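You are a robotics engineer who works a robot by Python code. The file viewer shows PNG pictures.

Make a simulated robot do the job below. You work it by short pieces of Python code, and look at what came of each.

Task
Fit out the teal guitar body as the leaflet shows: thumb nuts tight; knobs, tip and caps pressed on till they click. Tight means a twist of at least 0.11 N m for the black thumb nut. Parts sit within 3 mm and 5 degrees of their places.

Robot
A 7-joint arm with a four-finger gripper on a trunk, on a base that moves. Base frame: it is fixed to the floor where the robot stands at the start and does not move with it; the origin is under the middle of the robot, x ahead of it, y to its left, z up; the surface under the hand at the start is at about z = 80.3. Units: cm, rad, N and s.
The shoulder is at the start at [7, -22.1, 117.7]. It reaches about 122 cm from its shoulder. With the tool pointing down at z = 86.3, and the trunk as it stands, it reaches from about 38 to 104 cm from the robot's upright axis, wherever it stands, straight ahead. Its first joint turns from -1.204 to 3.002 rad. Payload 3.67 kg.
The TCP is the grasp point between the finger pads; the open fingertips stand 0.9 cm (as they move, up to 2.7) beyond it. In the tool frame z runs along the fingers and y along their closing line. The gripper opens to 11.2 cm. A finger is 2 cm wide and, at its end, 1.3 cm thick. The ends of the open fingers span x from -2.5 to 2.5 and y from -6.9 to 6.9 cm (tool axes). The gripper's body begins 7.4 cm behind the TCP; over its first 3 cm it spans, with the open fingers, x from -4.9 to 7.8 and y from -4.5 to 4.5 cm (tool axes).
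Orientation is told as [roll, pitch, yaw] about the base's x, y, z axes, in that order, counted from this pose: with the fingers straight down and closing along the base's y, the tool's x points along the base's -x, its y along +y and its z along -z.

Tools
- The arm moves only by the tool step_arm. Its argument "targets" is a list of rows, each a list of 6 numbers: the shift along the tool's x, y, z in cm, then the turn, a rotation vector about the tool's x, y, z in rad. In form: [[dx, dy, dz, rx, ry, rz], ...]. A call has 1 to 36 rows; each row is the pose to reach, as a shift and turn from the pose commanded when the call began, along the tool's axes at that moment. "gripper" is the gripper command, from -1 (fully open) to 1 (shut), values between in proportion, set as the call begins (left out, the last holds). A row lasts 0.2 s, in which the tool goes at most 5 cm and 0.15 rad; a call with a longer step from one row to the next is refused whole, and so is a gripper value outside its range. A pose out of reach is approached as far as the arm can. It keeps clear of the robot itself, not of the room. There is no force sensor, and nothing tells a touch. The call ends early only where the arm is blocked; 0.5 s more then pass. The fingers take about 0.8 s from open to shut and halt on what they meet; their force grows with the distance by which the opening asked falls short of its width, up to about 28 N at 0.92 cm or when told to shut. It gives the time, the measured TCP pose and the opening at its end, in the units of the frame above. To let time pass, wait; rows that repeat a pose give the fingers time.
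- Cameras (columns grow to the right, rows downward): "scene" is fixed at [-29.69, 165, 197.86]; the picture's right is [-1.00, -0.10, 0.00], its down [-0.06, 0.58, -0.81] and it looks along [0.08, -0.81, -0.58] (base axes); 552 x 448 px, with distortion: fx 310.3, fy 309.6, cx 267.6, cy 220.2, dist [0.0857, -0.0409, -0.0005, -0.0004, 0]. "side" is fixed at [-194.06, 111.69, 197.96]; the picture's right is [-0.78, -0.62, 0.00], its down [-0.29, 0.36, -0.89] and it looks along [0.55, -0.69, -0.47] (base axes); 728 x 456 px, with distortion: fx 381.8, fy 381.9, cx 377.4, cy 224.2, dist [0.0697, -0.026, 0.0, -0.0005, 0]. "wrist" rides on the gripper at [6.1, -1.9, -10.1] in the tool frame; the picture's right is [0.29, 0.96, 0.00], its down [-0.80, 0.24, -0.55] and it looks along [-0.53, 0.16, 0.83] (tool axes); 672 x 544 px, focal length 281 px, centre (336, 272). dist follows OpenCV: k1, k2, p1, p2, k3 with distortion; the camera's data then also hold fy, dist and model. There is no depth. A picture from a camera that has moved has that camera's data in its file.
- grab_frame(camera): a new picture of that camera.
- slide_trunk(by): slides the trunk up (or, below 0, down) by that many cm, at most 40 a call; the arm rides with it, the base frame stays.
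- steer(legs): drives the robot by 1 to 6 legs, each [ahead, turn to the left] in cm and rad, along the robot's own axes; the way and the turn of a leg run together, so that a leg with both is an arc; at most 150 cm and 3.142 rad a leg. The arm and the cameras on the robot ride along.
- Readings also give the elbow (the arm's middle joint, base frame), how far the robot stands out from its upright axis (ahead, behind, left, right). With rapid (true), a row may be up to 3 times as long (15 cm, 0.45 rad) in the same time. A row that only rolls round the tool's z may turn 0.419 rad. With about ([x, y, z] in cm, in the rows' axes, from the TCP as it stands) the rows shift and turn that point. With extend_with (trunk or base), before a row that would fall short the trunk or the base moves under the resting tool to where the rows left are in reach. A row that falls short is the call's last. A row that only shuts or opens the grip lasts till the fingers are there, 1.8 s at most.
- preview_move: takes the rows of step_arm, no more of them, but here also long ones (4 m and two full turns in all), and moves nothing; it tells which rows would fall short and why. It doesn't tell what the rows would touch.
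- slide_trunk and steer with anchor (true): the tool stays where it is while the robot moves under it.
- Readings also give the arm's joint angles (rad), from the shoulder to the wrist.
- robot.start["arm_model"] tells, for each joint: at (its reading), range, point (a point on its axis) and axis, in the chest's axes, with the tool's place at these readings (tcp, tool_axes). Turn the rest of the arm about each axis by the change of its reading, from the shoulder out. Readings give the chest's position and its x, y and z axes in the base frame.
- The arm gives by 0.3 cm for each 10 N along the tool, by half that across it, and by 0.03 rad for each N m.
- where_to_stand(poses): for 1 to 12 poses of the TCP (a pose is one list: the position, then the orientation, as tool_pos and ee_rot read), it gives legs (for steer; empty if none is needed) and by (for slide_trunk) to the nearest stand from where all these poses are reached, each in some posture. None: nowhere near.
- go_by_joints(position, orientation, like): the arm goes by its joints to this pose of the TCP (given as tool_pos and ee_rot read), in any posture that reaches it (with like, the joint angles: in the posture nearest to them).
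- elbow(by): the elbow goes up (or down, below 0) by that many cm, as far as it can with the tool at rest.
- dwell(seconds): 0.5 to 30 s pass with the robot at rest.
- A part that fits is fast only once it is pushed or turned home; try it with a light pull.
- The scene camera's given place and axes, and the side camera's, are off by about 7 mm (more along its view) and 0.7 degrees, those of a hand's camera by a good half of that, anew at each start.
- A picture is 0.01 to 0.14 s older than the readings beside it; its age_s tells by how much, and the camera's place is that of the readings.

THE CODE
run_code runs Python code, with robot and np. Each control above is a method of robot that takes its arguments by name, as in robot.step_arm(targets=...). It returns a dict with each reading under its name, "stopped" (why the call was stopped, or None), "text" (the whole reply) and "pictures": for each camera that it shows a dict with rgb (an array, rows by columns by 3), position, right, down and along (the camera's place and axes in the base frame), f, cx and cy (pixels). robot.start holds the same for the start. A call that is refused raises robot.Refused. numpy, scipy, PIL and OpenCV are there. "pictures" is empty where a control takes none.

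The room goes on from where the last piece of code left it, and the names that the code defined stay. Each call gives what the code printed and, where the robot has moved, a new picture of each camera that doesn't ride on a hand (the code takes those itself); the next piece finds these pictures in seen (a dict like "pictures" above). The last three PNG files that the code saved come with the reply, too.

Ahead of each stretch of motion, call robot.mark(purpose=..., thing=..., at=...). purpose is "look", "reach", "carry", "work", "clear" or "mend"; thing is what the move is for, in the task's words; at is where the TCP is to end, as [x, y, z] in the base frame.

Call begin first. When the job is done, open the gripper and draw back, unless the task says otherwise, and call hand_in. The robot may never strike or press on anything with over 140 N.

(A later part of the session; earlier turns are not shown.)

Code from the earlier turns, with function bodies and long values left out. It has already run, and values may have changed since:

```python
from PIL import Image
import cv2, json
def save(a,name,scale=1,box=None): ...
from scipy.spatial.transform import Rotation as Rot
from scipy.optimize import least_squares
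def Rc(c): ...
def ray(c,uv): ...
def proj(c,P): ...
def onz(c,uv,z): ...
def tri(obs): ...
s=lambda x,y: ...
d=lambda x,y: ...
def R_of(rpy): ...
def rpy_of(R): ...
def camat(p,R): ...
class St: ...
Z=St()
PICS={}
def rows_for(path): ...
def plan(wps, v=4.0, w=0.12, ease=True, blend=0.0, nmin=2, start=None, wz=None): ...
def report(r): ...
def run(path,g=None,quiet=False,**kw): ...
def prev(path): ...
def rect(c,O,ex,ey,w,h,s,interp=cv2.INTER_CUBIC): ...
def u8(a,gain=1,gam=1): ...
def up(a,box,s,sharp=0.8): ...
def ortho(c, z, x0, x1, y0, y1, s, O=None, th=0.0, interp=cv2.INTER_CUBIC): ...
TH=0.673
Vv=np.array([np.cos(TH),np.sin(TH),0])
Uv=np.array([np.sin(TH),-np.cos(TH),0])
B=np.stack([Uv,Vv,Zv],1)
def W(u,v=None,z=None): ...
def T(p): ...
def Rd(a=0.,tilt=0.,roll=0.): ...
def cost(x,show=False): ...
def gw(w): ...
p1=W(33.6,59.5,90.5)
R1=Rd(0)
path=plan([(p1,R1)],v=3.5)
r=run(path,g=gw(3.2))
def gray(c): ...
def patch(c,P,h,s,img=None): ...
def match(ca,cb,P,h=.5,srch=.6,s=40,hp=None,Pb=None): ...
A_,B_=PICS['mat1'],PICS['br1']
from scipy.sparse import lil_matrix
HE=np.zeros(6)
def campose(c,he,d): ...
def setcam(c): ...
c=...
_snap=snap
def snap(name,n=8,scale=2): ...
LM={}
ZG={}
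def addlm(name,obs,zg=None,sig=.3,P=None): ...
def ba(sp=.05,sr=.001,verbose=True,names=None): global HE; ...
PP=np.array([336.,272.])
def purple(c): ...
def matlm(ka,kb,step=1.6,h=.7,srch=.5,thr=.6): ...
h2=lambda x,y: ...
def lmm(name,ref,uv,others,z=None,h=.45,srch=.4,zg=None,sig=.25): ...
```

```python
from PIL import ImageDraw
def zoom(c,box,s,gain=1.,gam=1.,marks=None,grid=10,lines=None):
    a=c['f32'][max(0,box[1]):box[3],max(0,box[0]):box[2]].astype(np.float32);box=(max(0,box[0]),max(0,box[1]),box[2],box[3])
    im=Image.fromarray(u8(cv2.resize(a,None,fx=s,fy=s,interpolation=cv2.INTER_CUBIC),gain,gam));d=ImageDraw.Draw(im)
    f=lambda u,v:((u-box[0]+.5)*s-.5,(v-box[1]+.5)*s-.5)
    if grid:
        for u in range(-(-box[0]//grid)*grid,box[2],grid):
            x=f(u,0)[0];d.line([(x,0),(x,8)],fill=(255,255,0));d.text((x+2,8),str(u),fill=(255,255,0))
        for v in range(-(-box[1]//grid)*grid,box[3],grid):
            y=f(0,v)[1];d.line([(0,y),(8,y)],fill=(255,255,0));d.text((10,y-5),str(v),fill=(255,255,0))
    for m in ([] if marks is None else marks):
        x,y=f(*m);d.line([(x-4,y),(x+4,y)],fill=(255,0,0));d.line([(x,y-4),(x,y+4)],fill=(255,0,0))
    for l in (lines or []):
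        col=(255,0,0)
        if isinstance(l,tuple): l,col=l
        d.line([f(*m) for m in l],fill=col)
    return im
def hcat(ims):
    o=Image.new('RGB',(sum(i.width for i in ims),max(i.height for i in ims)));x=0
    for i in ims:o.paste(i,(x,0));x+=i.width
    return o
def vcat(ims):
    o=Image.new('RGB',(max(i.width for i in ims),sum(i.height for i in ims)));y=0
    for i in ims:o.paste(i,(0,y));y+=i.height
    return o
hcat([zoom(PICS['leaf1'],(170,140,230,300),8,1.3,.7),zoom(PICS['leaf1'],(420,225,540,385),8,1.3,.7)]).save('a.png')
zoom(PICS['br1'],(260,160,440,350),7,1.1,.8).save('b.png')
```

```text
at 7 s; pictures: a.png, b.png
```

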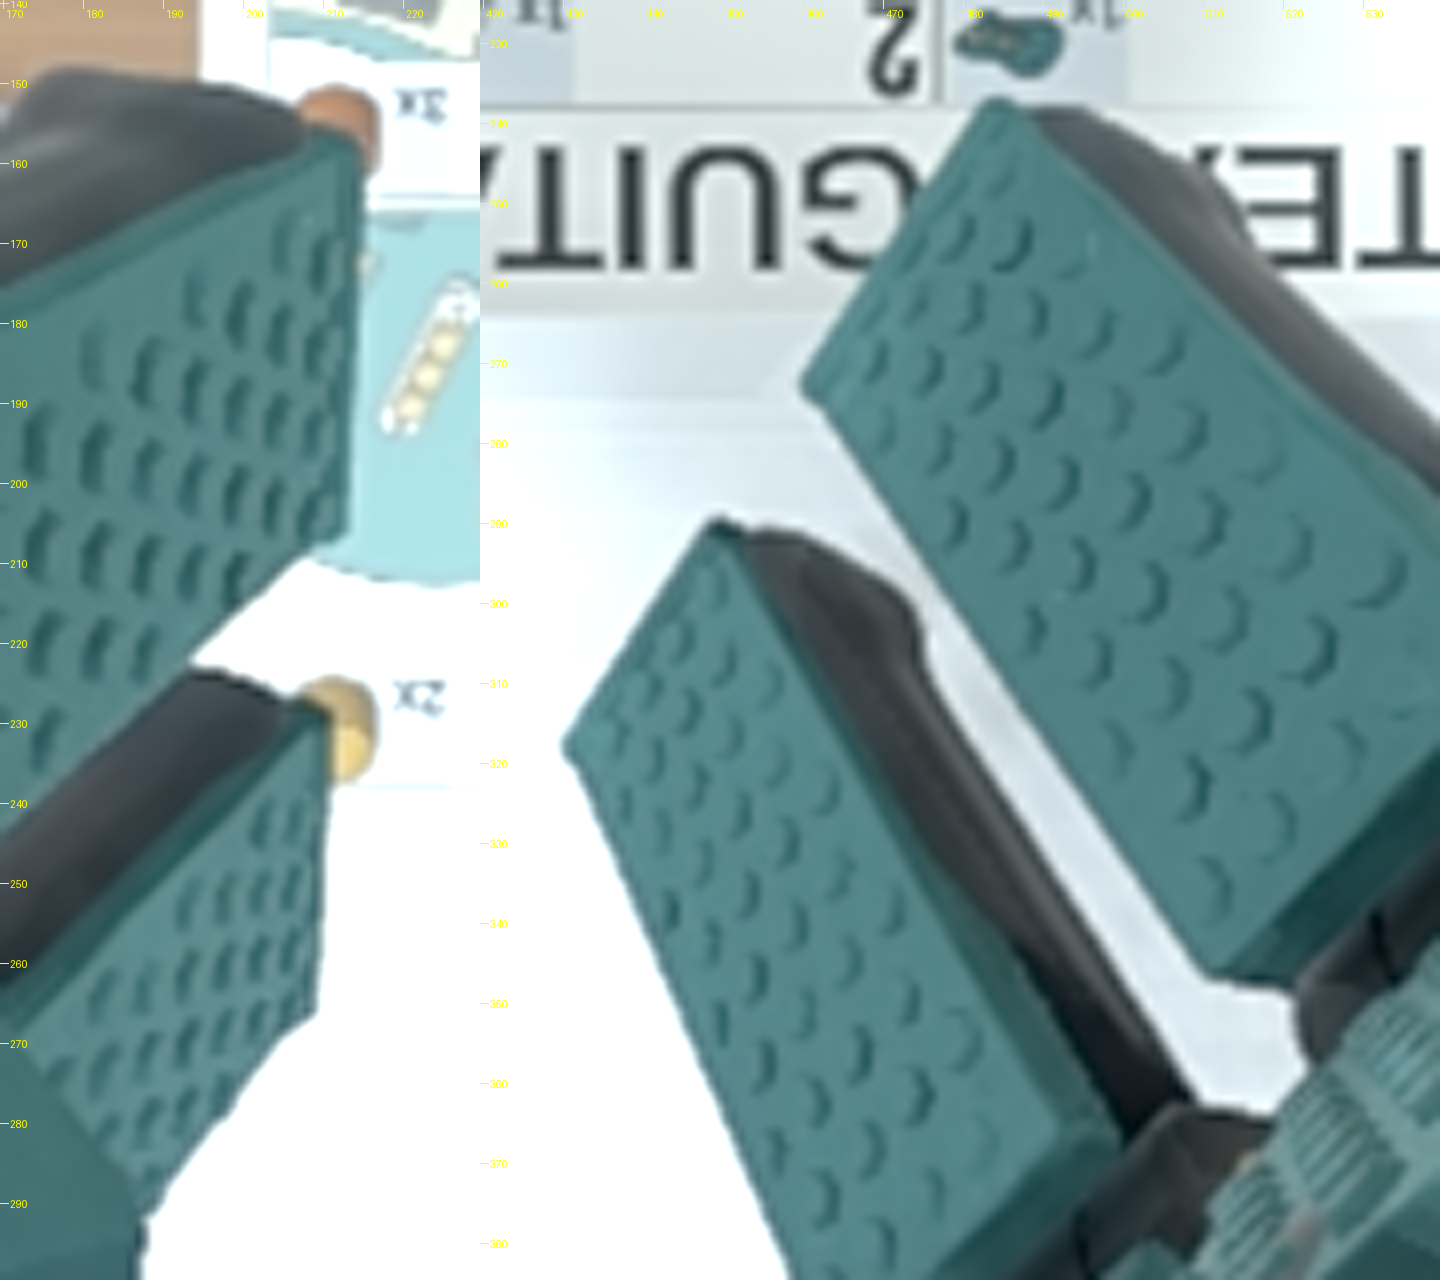

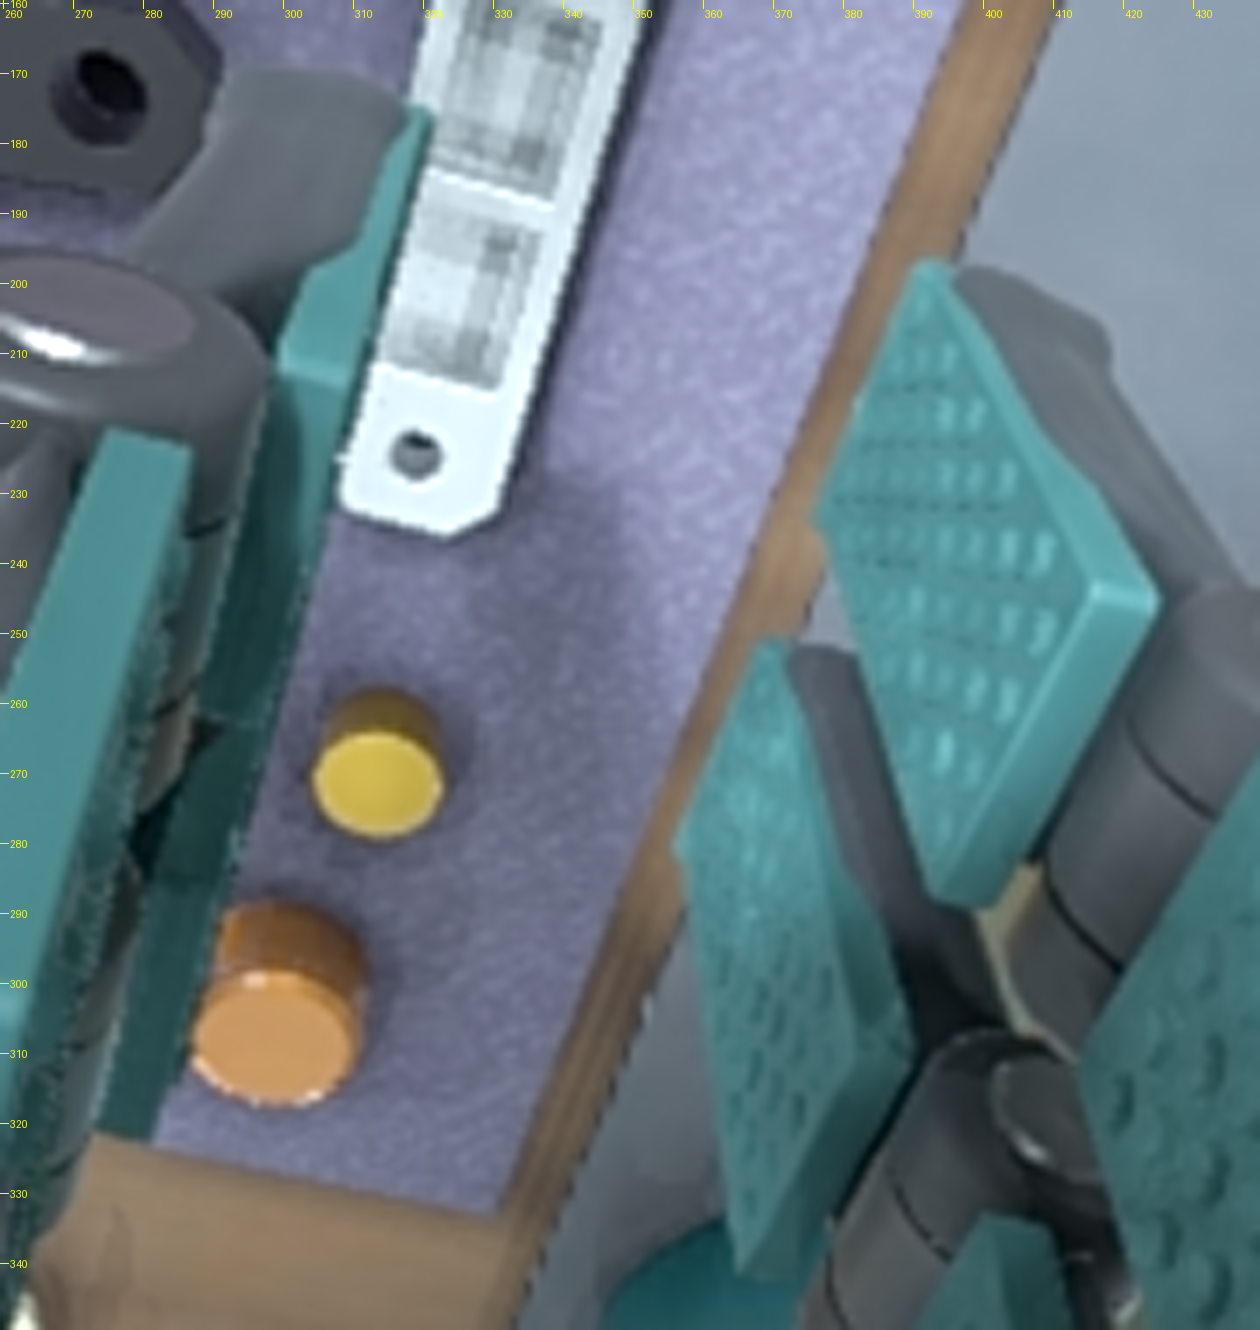

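```python
obs=[((1,-1,0),(215,156.5)),((2,-1,0),(213,206.5)),((-2,-1,0),(211.2,228)),((-1,-1,0),(209,266)),
((1,1,0),(483.2,236.3)),((2,1,0),(459.3,272.5)),((-2,1,0),(448.5,288.8)),((-1,1,0),(429.6,317.8)),
((1,-1,1),(321.3,175.3)),((1,1,1),(391.3,196)),((2,1,1),(375.3,233)),((-2,1,1),(368.3,250.3)),((-1,1,1),(355.3,280.3))]
def mk(p,R): return dict(position=p,right=R[:,0],down=R[:,1],along=R[:,2],f=280.8,cx=336.,cy=272.)
CRn=np.mean([c['cmd'][1].T@c['R0'] for c in PICS.values()],0);CRn=Rot.from_matrix(CRn).as_matrix()
CRr=Rot.from_matrix(np.mean([R_of(c['read']['ee_rot']).T@c['R0'] for c in PICS.values()],0)).as_matrix()
print(CRn,CRr)
def f(x):
    c=mk(x[:3],CRr@Rot.from_rotvec(x[3:6]).as_matrix());r=[]
    for (i,sg,k),uv in obs:
        P=np.array([np.sign(i)*(x[6] if abs(i)==1 else x[7]),sg*([11.22,3.22][k]+x[9])/2,[.9,x[8]][k]])
        r+=list(proj(c,P)-uv)
    return np.r_[r,(x[3:6]-HE[3:])/.004*.5,x[9]/.1*.5]
o=least_squares(f,[6.1,-1.9,-10.1,0,0,0,2.5,.5,2.6,0]);print(o.x[:3],o.x[3:6]*1000,o.x[6:],o.fun.round(1))
print(np.sqrt(np.diag(np.linalg.inv(o.jac.T@o.jac)))*.5)
print('offset in cam axes',CRr.T@(o.x[:3]-[6.15,-1.85,-10.1]))
```

```text
[[ 0.287 -0.798 -0.529]
 [ 0.958  0.239  0.159]
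 [-0.001 -0.553  0.833]] [[ 0.288 -0.798 -0.53 ]
 [ 0.958  0.24   0.159]
 [ 0.001 -0.553  0.833]]
[  5.954  -1.961 -10.084] [-5.058 -4.921 -0.23 ] [2.505 0.507 2.705 0.093] [ 0.1  0.1 -0.6 -0.2  0.   0.1  0.2 -0.2  0.  -0.3 -0.1  0.1 -0.1  0.2 -0.1  0.1  0.5 -0.2 -0.5  0.   0.   0.4  0.   0.   0.6 -0.1 -0.1  0.1  0.1
  0.5]
[0.045 0.05  0.048 0.003 0.003 0.001 0.013 0.011 0.038 0.035]
offset in cam axes [-0.163  0.121  0.1  ]
at 7 s; pictures: none, as the robot has not moved
```

```python
CTt=o.x[:3].copy(); CRt=CRr@Rot.from_rotvec(o.x[3:6]).as_matrix()
HEP=np.r_[-0.13,0.11,0.09,o.x[3:6]]; HES=np.r_[[.06]*3,.003,.003,.0012]
def ba(sp=.04,sr=.001,verbose=True,names=None):
    global HE
    import scipy.sparse as sps, scipy.sparse.linalg as spl
    from scipy.optimize._numdiff import approx_derivative,group_columns
    ln=[k for k,l in LM.items() if len(l['obs'])>=2]
    pn=sorted({k for n in ln for k in LM[n]['obs']})
    zn=sorted({LM[n]['zg'] for n in ln if LM[n]['zg']})
    x0=np.r_[HE,np.concatenate([PICS[k]['d'] for k in pn]),[ZG[z] for z in zn],np.concatenate([LM[n]['P'] for n in ln])]
    o1=6;o2=o1+6*len(pn);o3=o2+len(zn)
    ci=np.array([pn.index(k) for n in ln for k in LM[n]['obs']]);li=np.array([i for i,n in enumerate(ln) for k in LM[n]['obs']])
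    uv=np.array([v for n in ln for v in LM[n]['obs'].values()]);sg=np.array([LM[n]['sig'] for n in ln for v in LM[n]['obs']])
    zl=np.array([i for i,n in enumerate(ln) if LM[n]['zg']],int);zi=np.array([zn.index(LM[ln[i]]['zg']) for i in zl],int)
    P0=np.array([PICS[k]['pos0'] for k in pn]);Rr=np.array([PICS[k]['R0'] for k in pn])
    def rep(x):
        d=x[o1:o2].reshape(-1,6);he=x[:6]
        cp=P0+Rr@he[:3]+d[:,:3];cR=Rot.from_rotvec(d[:,3:]).as_matrix()@Rr@Rot.from_rotvec(he[3:]).as_matrix()
        X=x[o3:].reshape(-1,3);q=np.einsum('nij,ni->nj',cR[ci],X[li]-cp[ci])
        return 280.8*q[:,:2]/q[:,2:]+PP-uv,d,X
    def f(x,w):
        e,d,X=rep(x);e=e*(w/sg)[:,None]
        return np.r_[e.ravel(),(d/np.r_[[sp]*3,[sr]*3]).ravel(),(x[:6]-HEP)/HES,(X[zl,2]-x[o2:o3][zi])/.005]
    w=np.ones(len(ci));m=len(f(x0,w));S=lil_matrix((m,len(x0)),dtype=int)
    for j,(a,b) in enumerate(zip(ci,li)):
        S[2*j:2*j+2,:6]=1;S[2*j:2*j+2,o1+6*a:o1+6*a+6]=1;S[2*j:2*j+2,o3+3*b:o3+3*b+3]=1
    k=2*len(ci)
    for j in range(6*len(pn)): S[k+j,o1+j]=1
    k+=6*len(pn)
    for j in range(6): S[k+j,j]=1
    k+=6
    for j,(a,b) in enumerate(zip(zl,zi)): S[k+j,o3+3*a+2]=1;S[k+j,o2+b]=1
    S=S.tocsr();grp=group_columns(S);x=x0.copy()
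    for it in range(15):
        if it>=2: w=1/np.sqrt(1+(np.linalg.norm(rep(x)[0],axis=1)/sg/2.5)**2)
        r=f(x,w);J=approx_derivative(lambda x:f(x,w),x,method='2-point',abs_step=1e-6,sparsity=(S,grp)).tocsr()
        H=(J.T@J).tocsc();dx=spl.spsolve(H+1e-4*sps.eye(len(x)),-J.T@r)
        x=x+dx
        if it>3 and np.abs(dx).max()<5e-4: break
    e,d,X=rep(x);HE=x[:6].copy()
    for i,k in enumerate(pn): PICS[k]['d']=d[i].copy()
    for c in PICS.values(): setcam(c)
    for i,z in enumerate(zn): ZG[z]=x[o2+i]
    for i,n in enumerate(ln): LM[n]['P']=X[i].copy()
    if verbose:
        print('HE',HE[:3],HE[3:]*1000,'cost',np.sum(f(x,w)**2).round(1),'n',len(ci),'ZG',{k:round(float(v),3) for k,v in ZG.items()})
        for i,k in enumerate(pn):
            if names is None or k in names: print(' ',k,d[i,:3]@B,d[i,3:]@B*1000,'rms',np.sqrt(np.mean(e[ci==i]**2)).round(2),(ci==i).sum())
        bad=np.where(np.linalg.norm(e,axis=1)/sg>3.5)[0]
        if len(bad): print('  bad',[(ln[li[j]],pn[ci[j]],e[j].round(1).tolist()) for j in bad][:12],len(bad))
ba(.01,.0003);ba()
def toolpose(c):
    R=Rc(c)@CRt.T; return c['position']-R@CTt,R
def offs(c):
    p,R=toolpose(c);return p-c['cmd'][0],R@c['cmd'][1].T
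def ang(R): # yaw, tilt, roll against the table axes
    e=rpy_of(R);return np.array([e[2]-TH,e[1],e[0]])
for k,c in PICS.items():
    dp,dR=offs(c);print(k,T(toolpose(c)[0]),'off',T(dp),Rot.from_matrix(dR).as_rotvec()@B*1000,'read-cam',T(c['read']['tool_pos']-toolpose(c)[0]))
for k in('brh0','brh1','tph0','tph1'):print(k,T(LM[k]['P']))
c=PICS['br1']
print('tip',tri([(c,h2(587,254)),(PICS['mat1'],h2(772,133))])[0]@B)
```

```text
HE [-0.178  0.163  0.151] [-4.47  -8.368 -2.335] cost 29.8 n 62 ZG {'mat': 80.164, 'putop': 82.896, 'brtop': 80.983, 'tptop': 81.219, 'pgtop': 81.56, 'top': 84.124}
  br1 [-0.009  0.005 -0.002] [0.11  0.176 0.31 ] rms 0.15 30
  mat1 [ 0.008 -0.006  0.001] [-0.214 -0.25  -0.181] rms 0.25 30
  w0 [0.001 0.001 0.001] [ 0.034 -0.043  0.008] rms 0.29 2
  bad [('tph1', 'mat1', [-1.0, -0.1])] 1
HE [-0.135  0.129  0.105] [-5.637 -7.236 -0.77 ] cost 18.4 n 62 ZG {'mat': 80.102, 'putop': 82.848, 'brtop': 80.927, 'tptop': 81.167, 'pgtop': 81.48, 'top': 84.157}
  br1 [-0.037  0.01  -0.016] [0.109 0.244 0.749] rms 0.12 30
  mat1 [ 0.028 -0.012  0.009] [-0.332 -0.481 -0.463] rms 0.21 30
  w0 [0.008 0.002 0.007] [ 0.106 -0.292 -0.034] rms 0.17 2
  bad [('tph1', 'mat1', [-1.0, -0.1])] 1
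w0 [ -5.763  52.062 110.168] off [-0.122  0.133  0.018] [ 0.735 -2.968 -2.809] read-cam [ 0.141 -0.174 -0.088]
leaf1 [ 11.512  81.615 117.693] off [ 0.097 -0.084  0.193] [-5.689  0.468 -1.591] read-cam [-0.08   0.121 -0.093]
mat1 [ 42.828  67.95  103.171] off [-0.172 -0.05  -0.329] [0.399 1.26  0.753] read-cam [-0.025  0.072 -0.021]
br1 [33.569 59.69  90.331] off [-0.031  0.19  -0.169] [ 2.804 -0.613 -3.755] read-cam [ 0.036 -0.016  0.189]
brh0 [34.422 54.758 80.927]
brh1 [34.325 62.599 80.927]
tph0 [38.162 59.743 81.167]
tph1 [46.32  60.896 81.168]
tip [37.491 56.664 81.065]
at 7 s; pictures: none, as the robot has not moved
```

```python
def goto(p,R,ref=None,via=None,g=None,quiet=False,**kw):
    # p (table coords), R: wanted true pose; ref: picture whose offset is compensated
    dp,dR=offs(ref) if ref is not None else (np.zeros(3),np.eye(3))
    wps=[(W(a)-dp,dR.T@b) for a,b in (via or [])]+[(W(p)-dp,dR.T@R)]
    return run(plan(wps,**kw),g=g,quiet=quiet)
def track(name,srch=.35,thr=.75,skip=(),maxn=None,hand=None):
    # find known landmarks in a new picture
    c=PICS[name];n=0;mb=purple(c)
    for k,l in list(LM.items()):
        if l.get('dead') or name in l['obs'] or any(k.startswith(s) for s in skip) or k.startswith('cav'): continue
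        uv=proj(c,l['P'])
        if (l['P']-c['position'])@c['along']<3 or not(12<uv[0]<660 and 12<uv[1]<380): continue
        ism=k.startswith('m_')
        if ism and patch(c,l['P'],.8,10,mb)[0].min()<.5: continue
        ref=l.get('ref') or min(l['obs'],key=lambda q:np.linalg.norm(PICS[q]['position']-l['P']))
        l['ref']=ref;ca=PICS[ref];Pa=onz(ca,l['obs'][ref],l['P'][2])
        q,sc=match(ca,c,Pa,.7 if ism else l.get('h',.5),srch,hp=.25 if ism else None)
        if sc>(.6 if ism else thr): l['obs'][name]=proj(c,q);n+=1
    return n
def pose(c):
    p,R=toolpose(c);dp,dR=offs(c)
    print('true',T(p),'ang',ang(R),'off',T(dp),Rot.from_matrix(dR).as_rotvec()@B*1000,'w',c['read']['width'])
r=goto([34.36,59.9,84.6],Rd(.012),PICS['br1'],g=gw(2.55),v=2.5)
c=snap('br2',10)
print(track('br2'),matlm('br2','br1'));ba();pose(c)
for k in('brh0','brh1','tph0','tph1'):print(k,T(LM[k]['P']))
```

```text
t 8.6 pos [68.17 10.16 84.76] rot [0.003, -0.001, 0.687] w 2.51 | err [ 0.042 -0.167 -0.009] [ 0.004 -0.001 -0.002] stopped None
21 11
HE [-0.129  0.123  0.103] [-5.463 -6.15  -0.601] cost 31.7 n 105 ZG {'mat': 80.207, 'putop': 82.941, 'brtop': 81.035, 'tptop': 81.296, 'pgtop': 81.581, 'top': 84.195}
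  br1 [-0.06   0.033  0.031] [0.802 0.052 0.699] rms 0.12 41
  br2 [ 0.04  -0.025 -0.047] [-1.043  0.106  0.037] rms 0.04 32
  mat1 [ 0.008 -0.012  0.007] [-0.127 -0.25  -0.523] rms 0.24 30
  w0 [0.012 0.004 0.01 ] [ 0.181 -0.431 -0.037] rms 0.22 2
  bad [('tph1', 'mat1', [-0.9, -0.2])] 1
true [34.394 59.569 84.662] ang [ 0.015 -0.001  0.001] off [ 0.003 -0.141 -0.107] [ 4.178  0.763 -1.098] w 2.51
brh0 [34.389 54.77  81.035]
brh1 [34.279 62.595 81.035]
tph0 [38.11  59.741 81.296]
tph1 [46.236 60.894 81.297]
at 9 s; pictures: scene, side, br2.png
```

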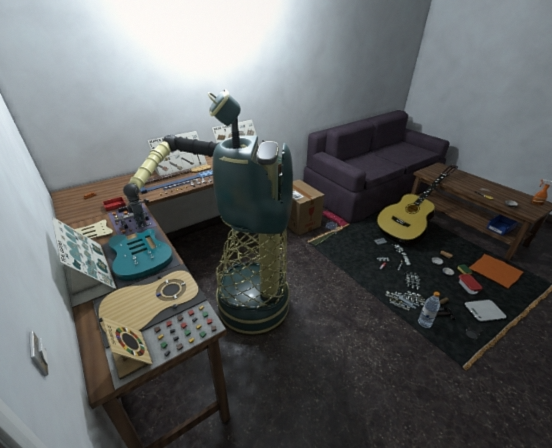

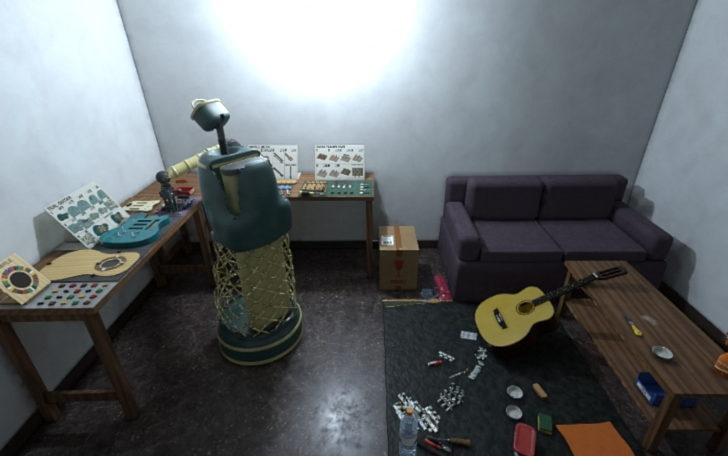

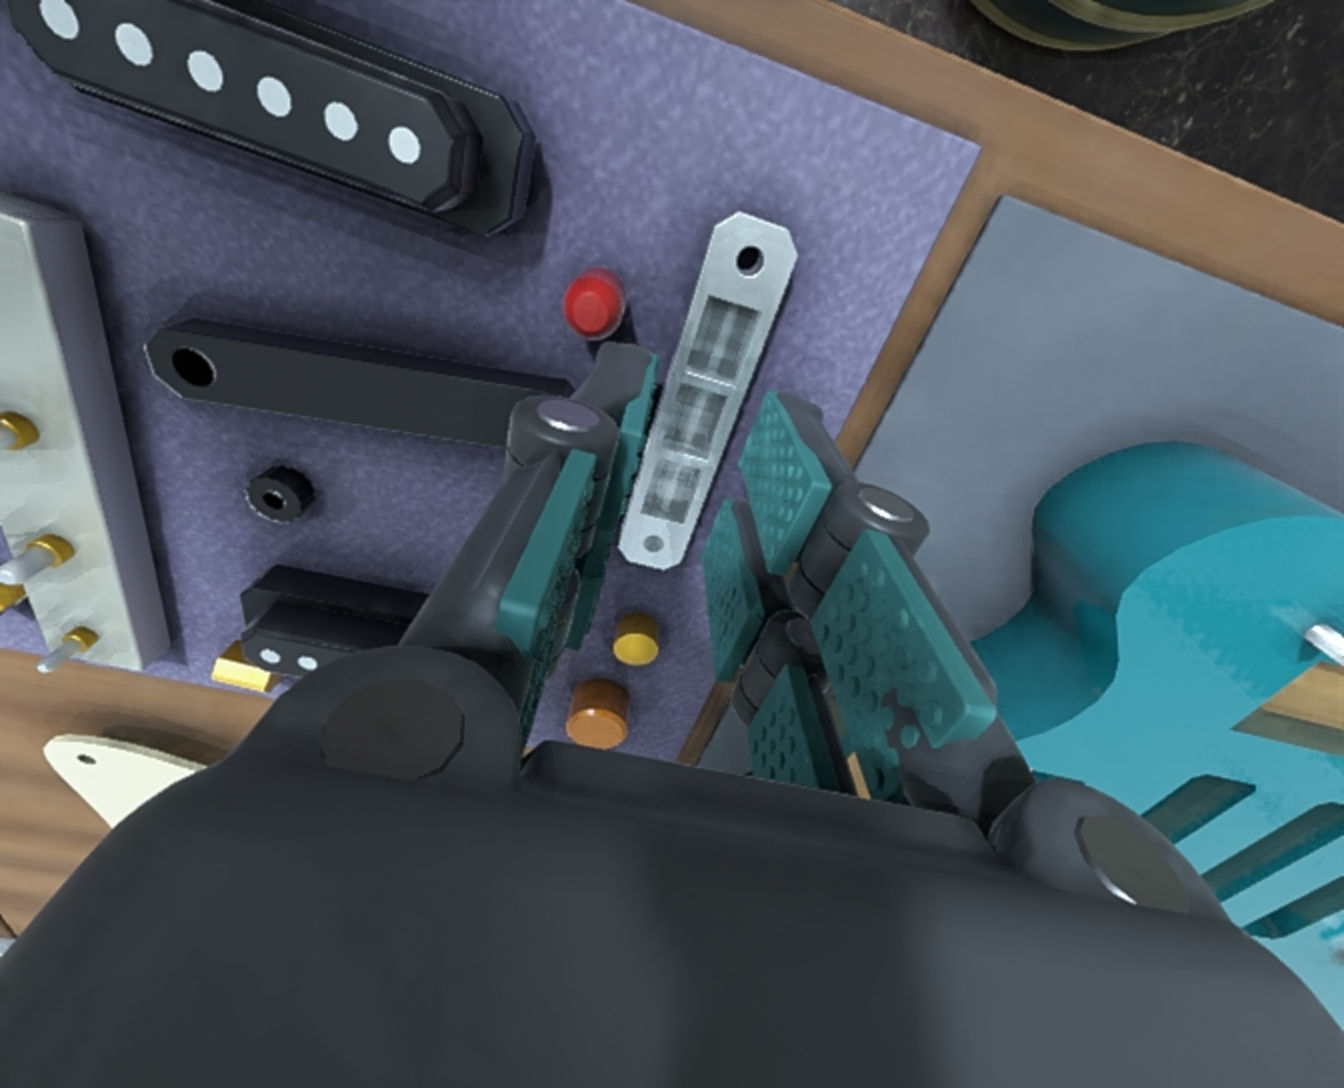

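```python
r=goto([34.32,59.85,83.12],Rd(.014),PICS['br2'],v=1.0)
c=snap('br3',8,0)
print(track('br3'));ba(names=['br3']);pose(c)
for k in('brh0','brh1'):print(k,T(LM[k]['P']))
zoom(c,(240,80,460,360),4).save('a.png')
```

```text
t 9.9 pos [68.34 10.56 83.18] rot [0.003, -0.001, 0.687] w 2.59 | err [ 0.039  0.    -0.047] [ 0.006 -0.002 -0.001] stopped None
27
HE [-0.138  0.12   0.108] [-5.652 -6.35  -0.713] cost 46.2 n 132 ZG {'mat': 80.267, 'putop': 82.998, 'brtop': 81.098, 'tptop': 81.363, 'pgtop': 81.646, 'top': 84.206}
  br3 [-0.027  0.02  -0.062] [0.525 0.206 0.929] rms 0.09 27
  bad [('tph1', 'mat1', [-0.9, -0.2])] 1
true [34.326 59.95  83.16 ] ang [ 0.014 -0.001  0.001] off [ 0.008 -0.041 -0.067] [ 5.465  1.797 -0.868] w 2.59
brh0 [34.42  54.772 81.098]
brh1 [34.313 62.581 81.098]
at 10 s; pictures: scene, side, a.png
```

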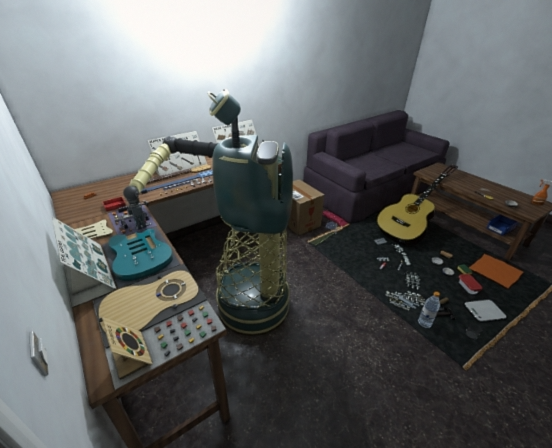

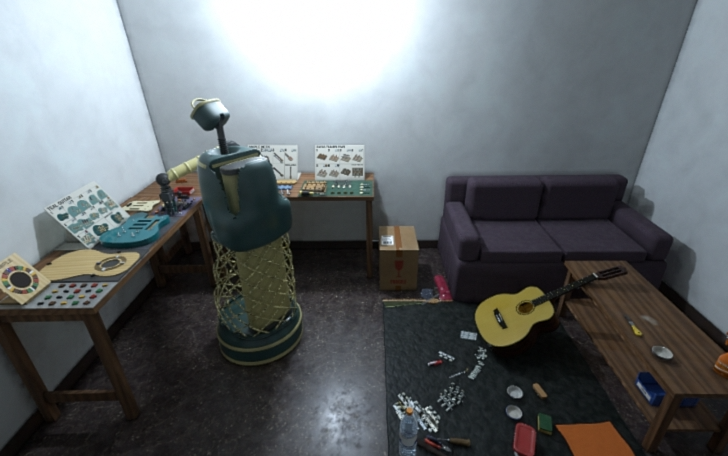

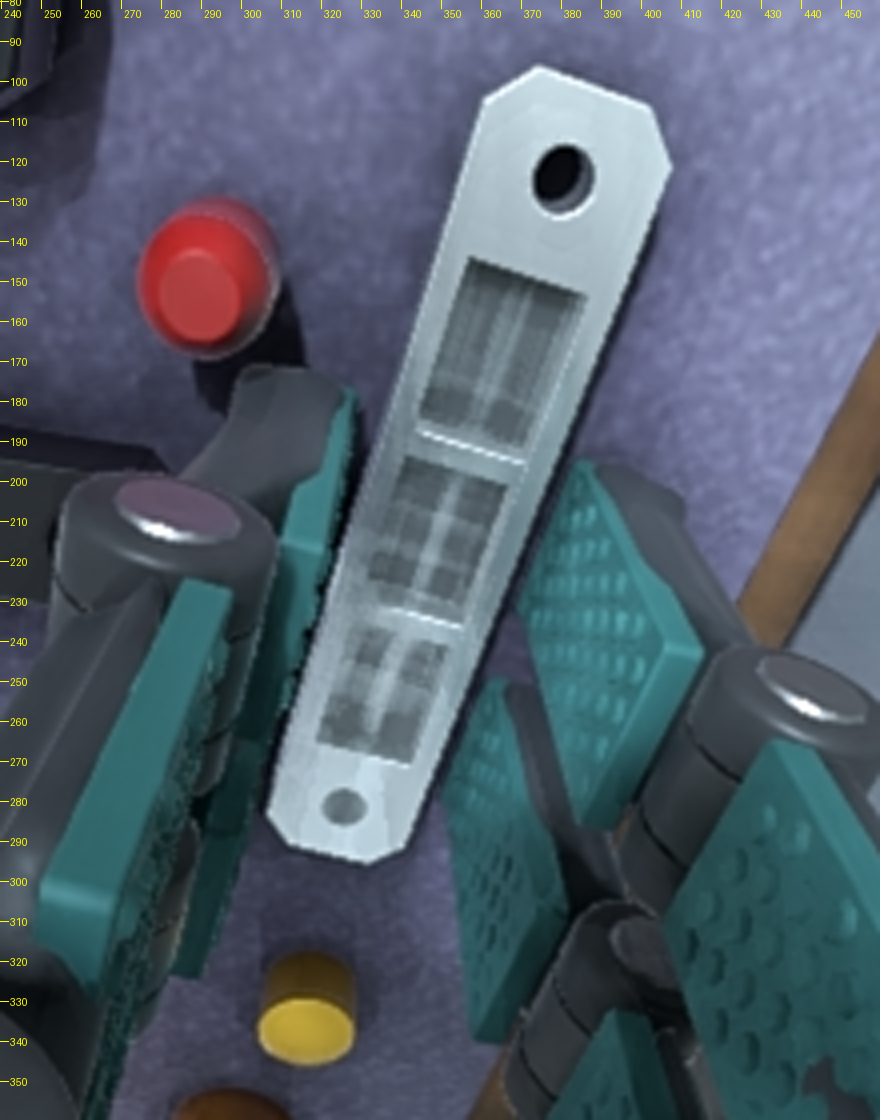

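```python
def grip(w,n=1):
    return run([(Z.p,Z.R)]*n,g=gw(w))
r=grip(1.1)
c=snap('br4',8,0)
for k in('brh0','brh1'): LM[k]['dead']=True
print(track('br4'));ba(names=['br4']);pose(c)
def refind(k,c,P=None,ref=None,srch=.4,h=.5):
    l=LM[k];ca=PICS[ref or l['ref']];Pa=onz(ca,l['obs'][ref or l['ref']],l['P'][2])
    q,sc=match(ca,c,Pa,h,srch,Pb=Pa if P is None else P);return q,sc
for k in('brh0','brh1'):
    q,sc=refind(k,c,ref='br3');print(k,T(LM[k]['P']),T(q),sc)
zoom(c,(240,80,460,360),4).save('a.png')
```

```text
t 10.4 pos [68.42 10.49 83.25] rot [-0.003, 0.002, 0.687] w 1.92 | err [ 0.119 -0.07   0.023] [-0.    -0.003 -0.001] stopped None
26
HE [-0.138  0.119  0.111] [-5.705 -6.368 -0.806] cost 65.7 n 158 ZG {'mat': 80.351, 'putop': 83.072, 'brtop': 81.177, 'tptop': 81.443, 'pgtop': 81.734, 'top': 84.222}
  br4 [-0.026 -0.031 -0.115] [-0.739  0.191 -0.178] rms 0.08 26
  bad [('tph1', 'mat1', [-0.9, -0.2])] 1
true [34.388 59.97  83.252] ang [ 0.014  0.001 -0.003] off [ 0.071 -0.021  0.025] [ 2.915 -1.859 -0.903] w 1.92
brh0 [34.437 54.787 81.176] [34.477 54.792 81.176] 0.9936910271644592
brh1 [34.329 62.575 81.177] [34.358 62.591 81.177] 0.9199549555778503
at 10 s; pictures: scene, side, a.png
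```

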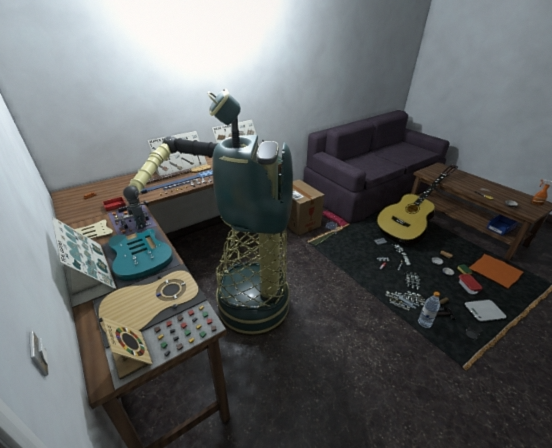

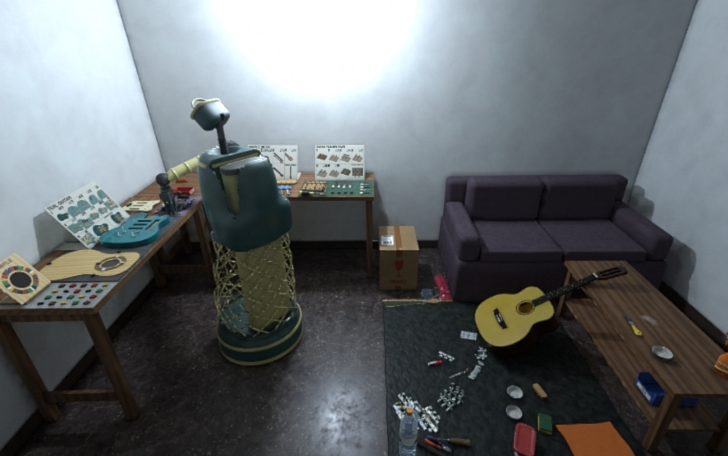

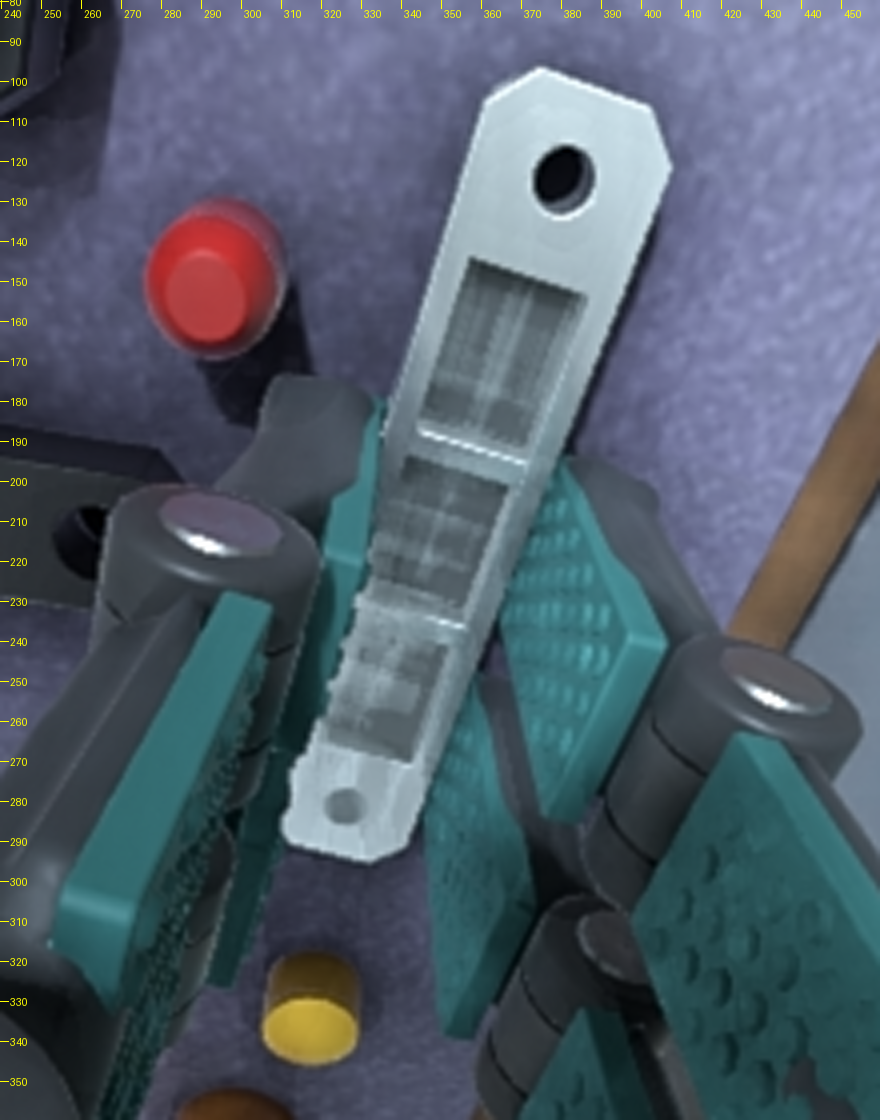

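```python
def intool(c,P):
    p,R=toolpose(c);return R.T@(np.array(P)-p)
def fromtool(c,q):
    p,R=toolpose(c);return p+R@np.array(q)
c=PICS['br4']
HOLD={k:proj(c,refind(k,c,ref='br3')[0]) for k in('brh0','brh1')}
print({k:intool(c,onz(c,v,ZG['brtop'])) for k,v in HOLD.items()})
robot.mark(purpose='carry',thing='bridge',at=list(map(float,W(-.3,69.2,87.6))))
r=goto([12,70.5,91.5],Rd(0),None,via=[([34.4,60,89],Rd(.014)),([28,62.5,91.5],Rd(0.01))],v=3.5,blend=.8)
c=snap('br5',10)
pose(c)
Image.fromarray(u8(ortho(c,84.2,-10,26,54,82,40,th=TH),1.)).save('a.png')
```

```text
{'brh0': array([ 5.176, -0.01 ,  2.082]), 'brh1': array([-2.624, -0.001,  2.072])}
t 13.0 pos [62.83 34.79 91.57] rot [-0.003, 0.001, 0.667] w 1.92 | err [0.222 0.228 0.07 ] [-0.003 -0.001 -0.006] stopped None
true [12.091 70.712 91.451] ang [-0.006  0.001 -0.003] off [ 0.091  0.212 -0.049] [-0.619 -2.634 -5.726] w 1.92
at 13 s; pictures: scene, side, br5.png, a.png
```

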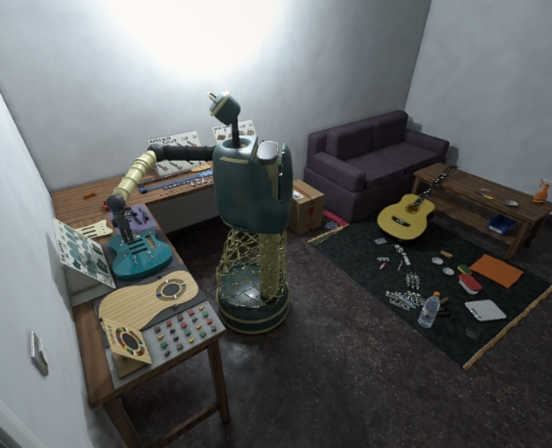

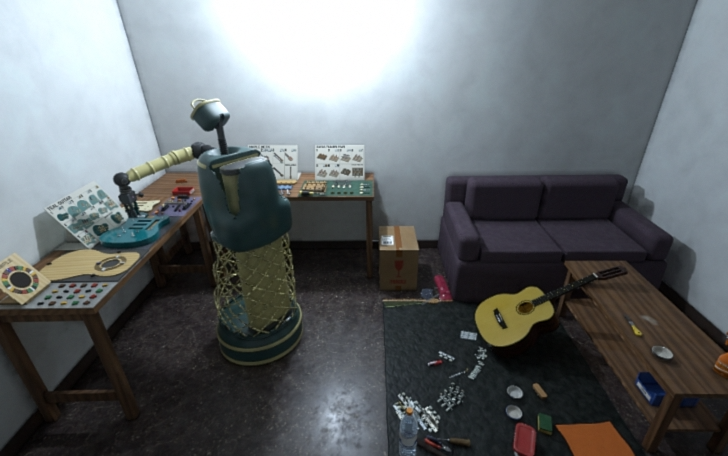

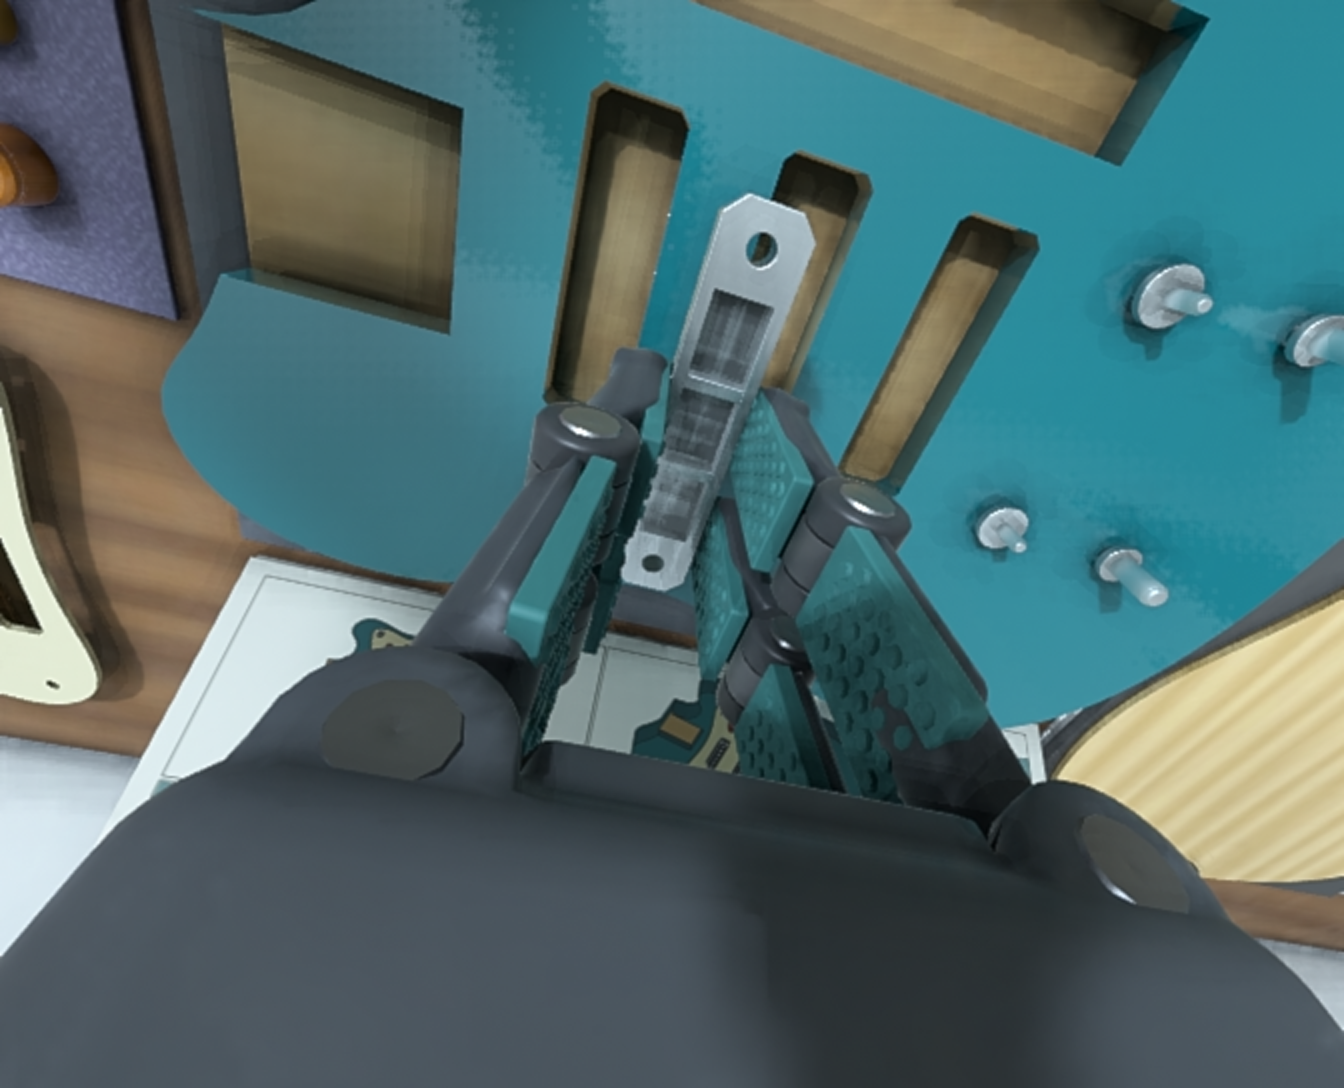

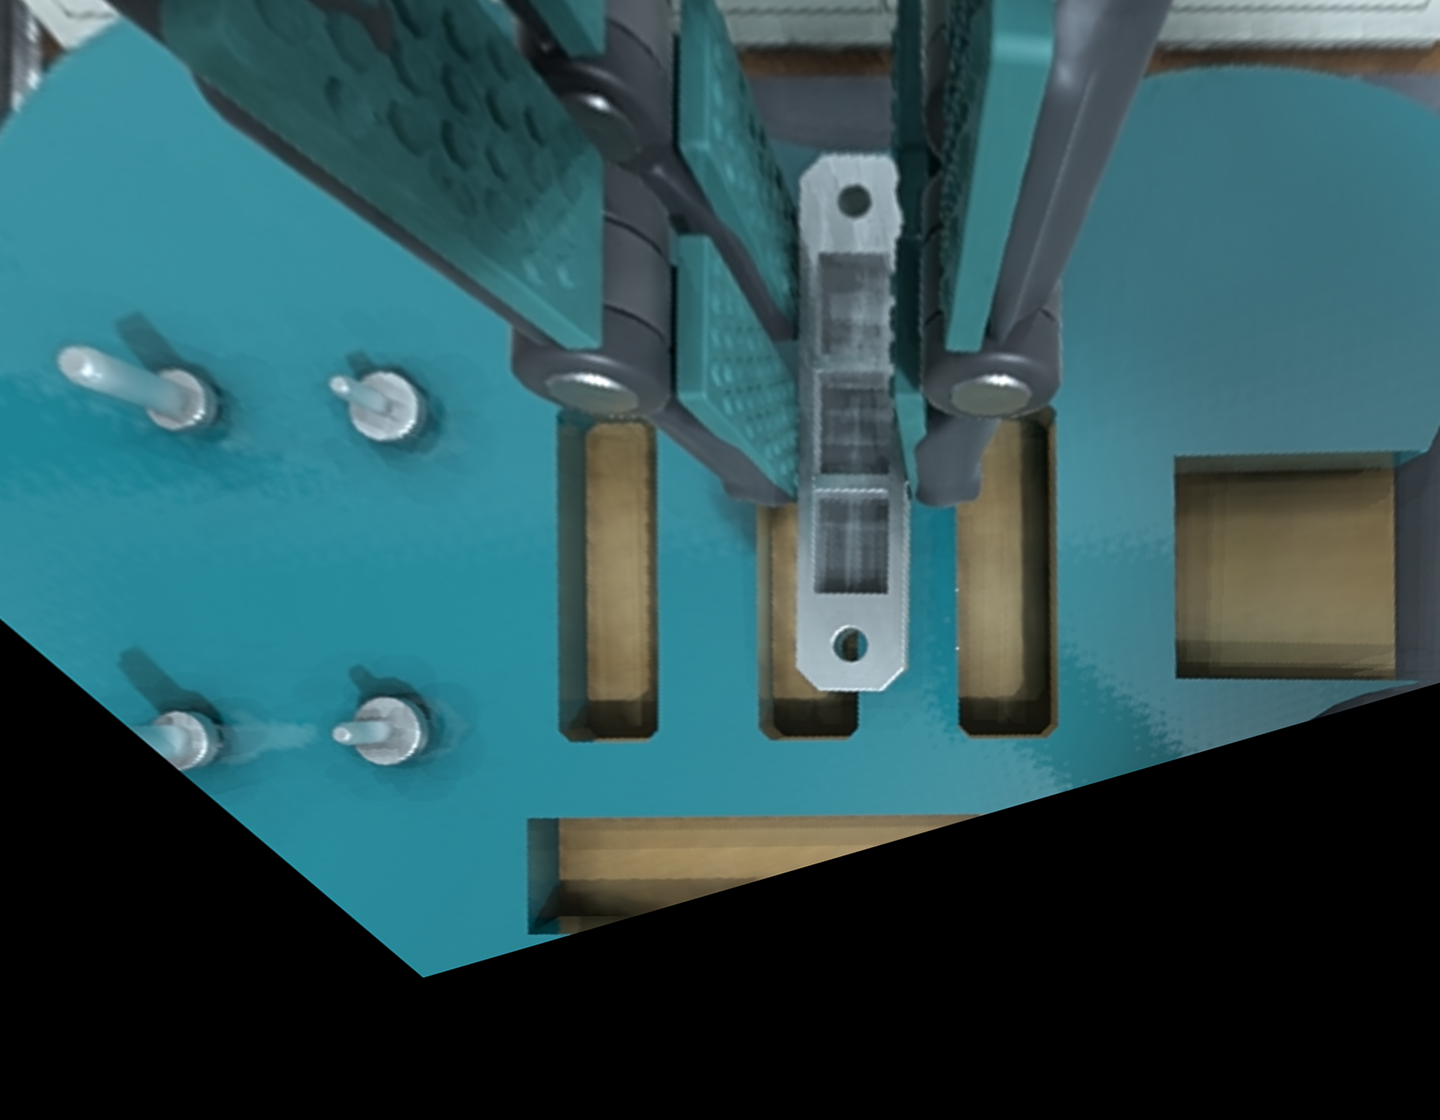

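```python
r=goto([3.0,69.8,90.2],Rd(0),PICS['br5'],v=3)
c=snap('br6',10)
pose(c)
Image.fromarray(u8(ortho(c,84.4,-10,26,54,82,40,th=TH),1.)).save('a.png')
```

```text
t 14.4 pos [56.34 41.23 90.51] rot [0.003, -0.001, 0.677] w 1.92 | err [0.112 0.128 0.261] [ 0.001 -0.    -0.002] stopped None
true [ 2.929 69.814 90.257] ang [ 0.004 -0.004  0.003] off [0.02  0.226 0.008] [ 2.95   0.202 -1.622] w 1.92
at 14 s; pictures: scene, side, br6.png, a.png
```

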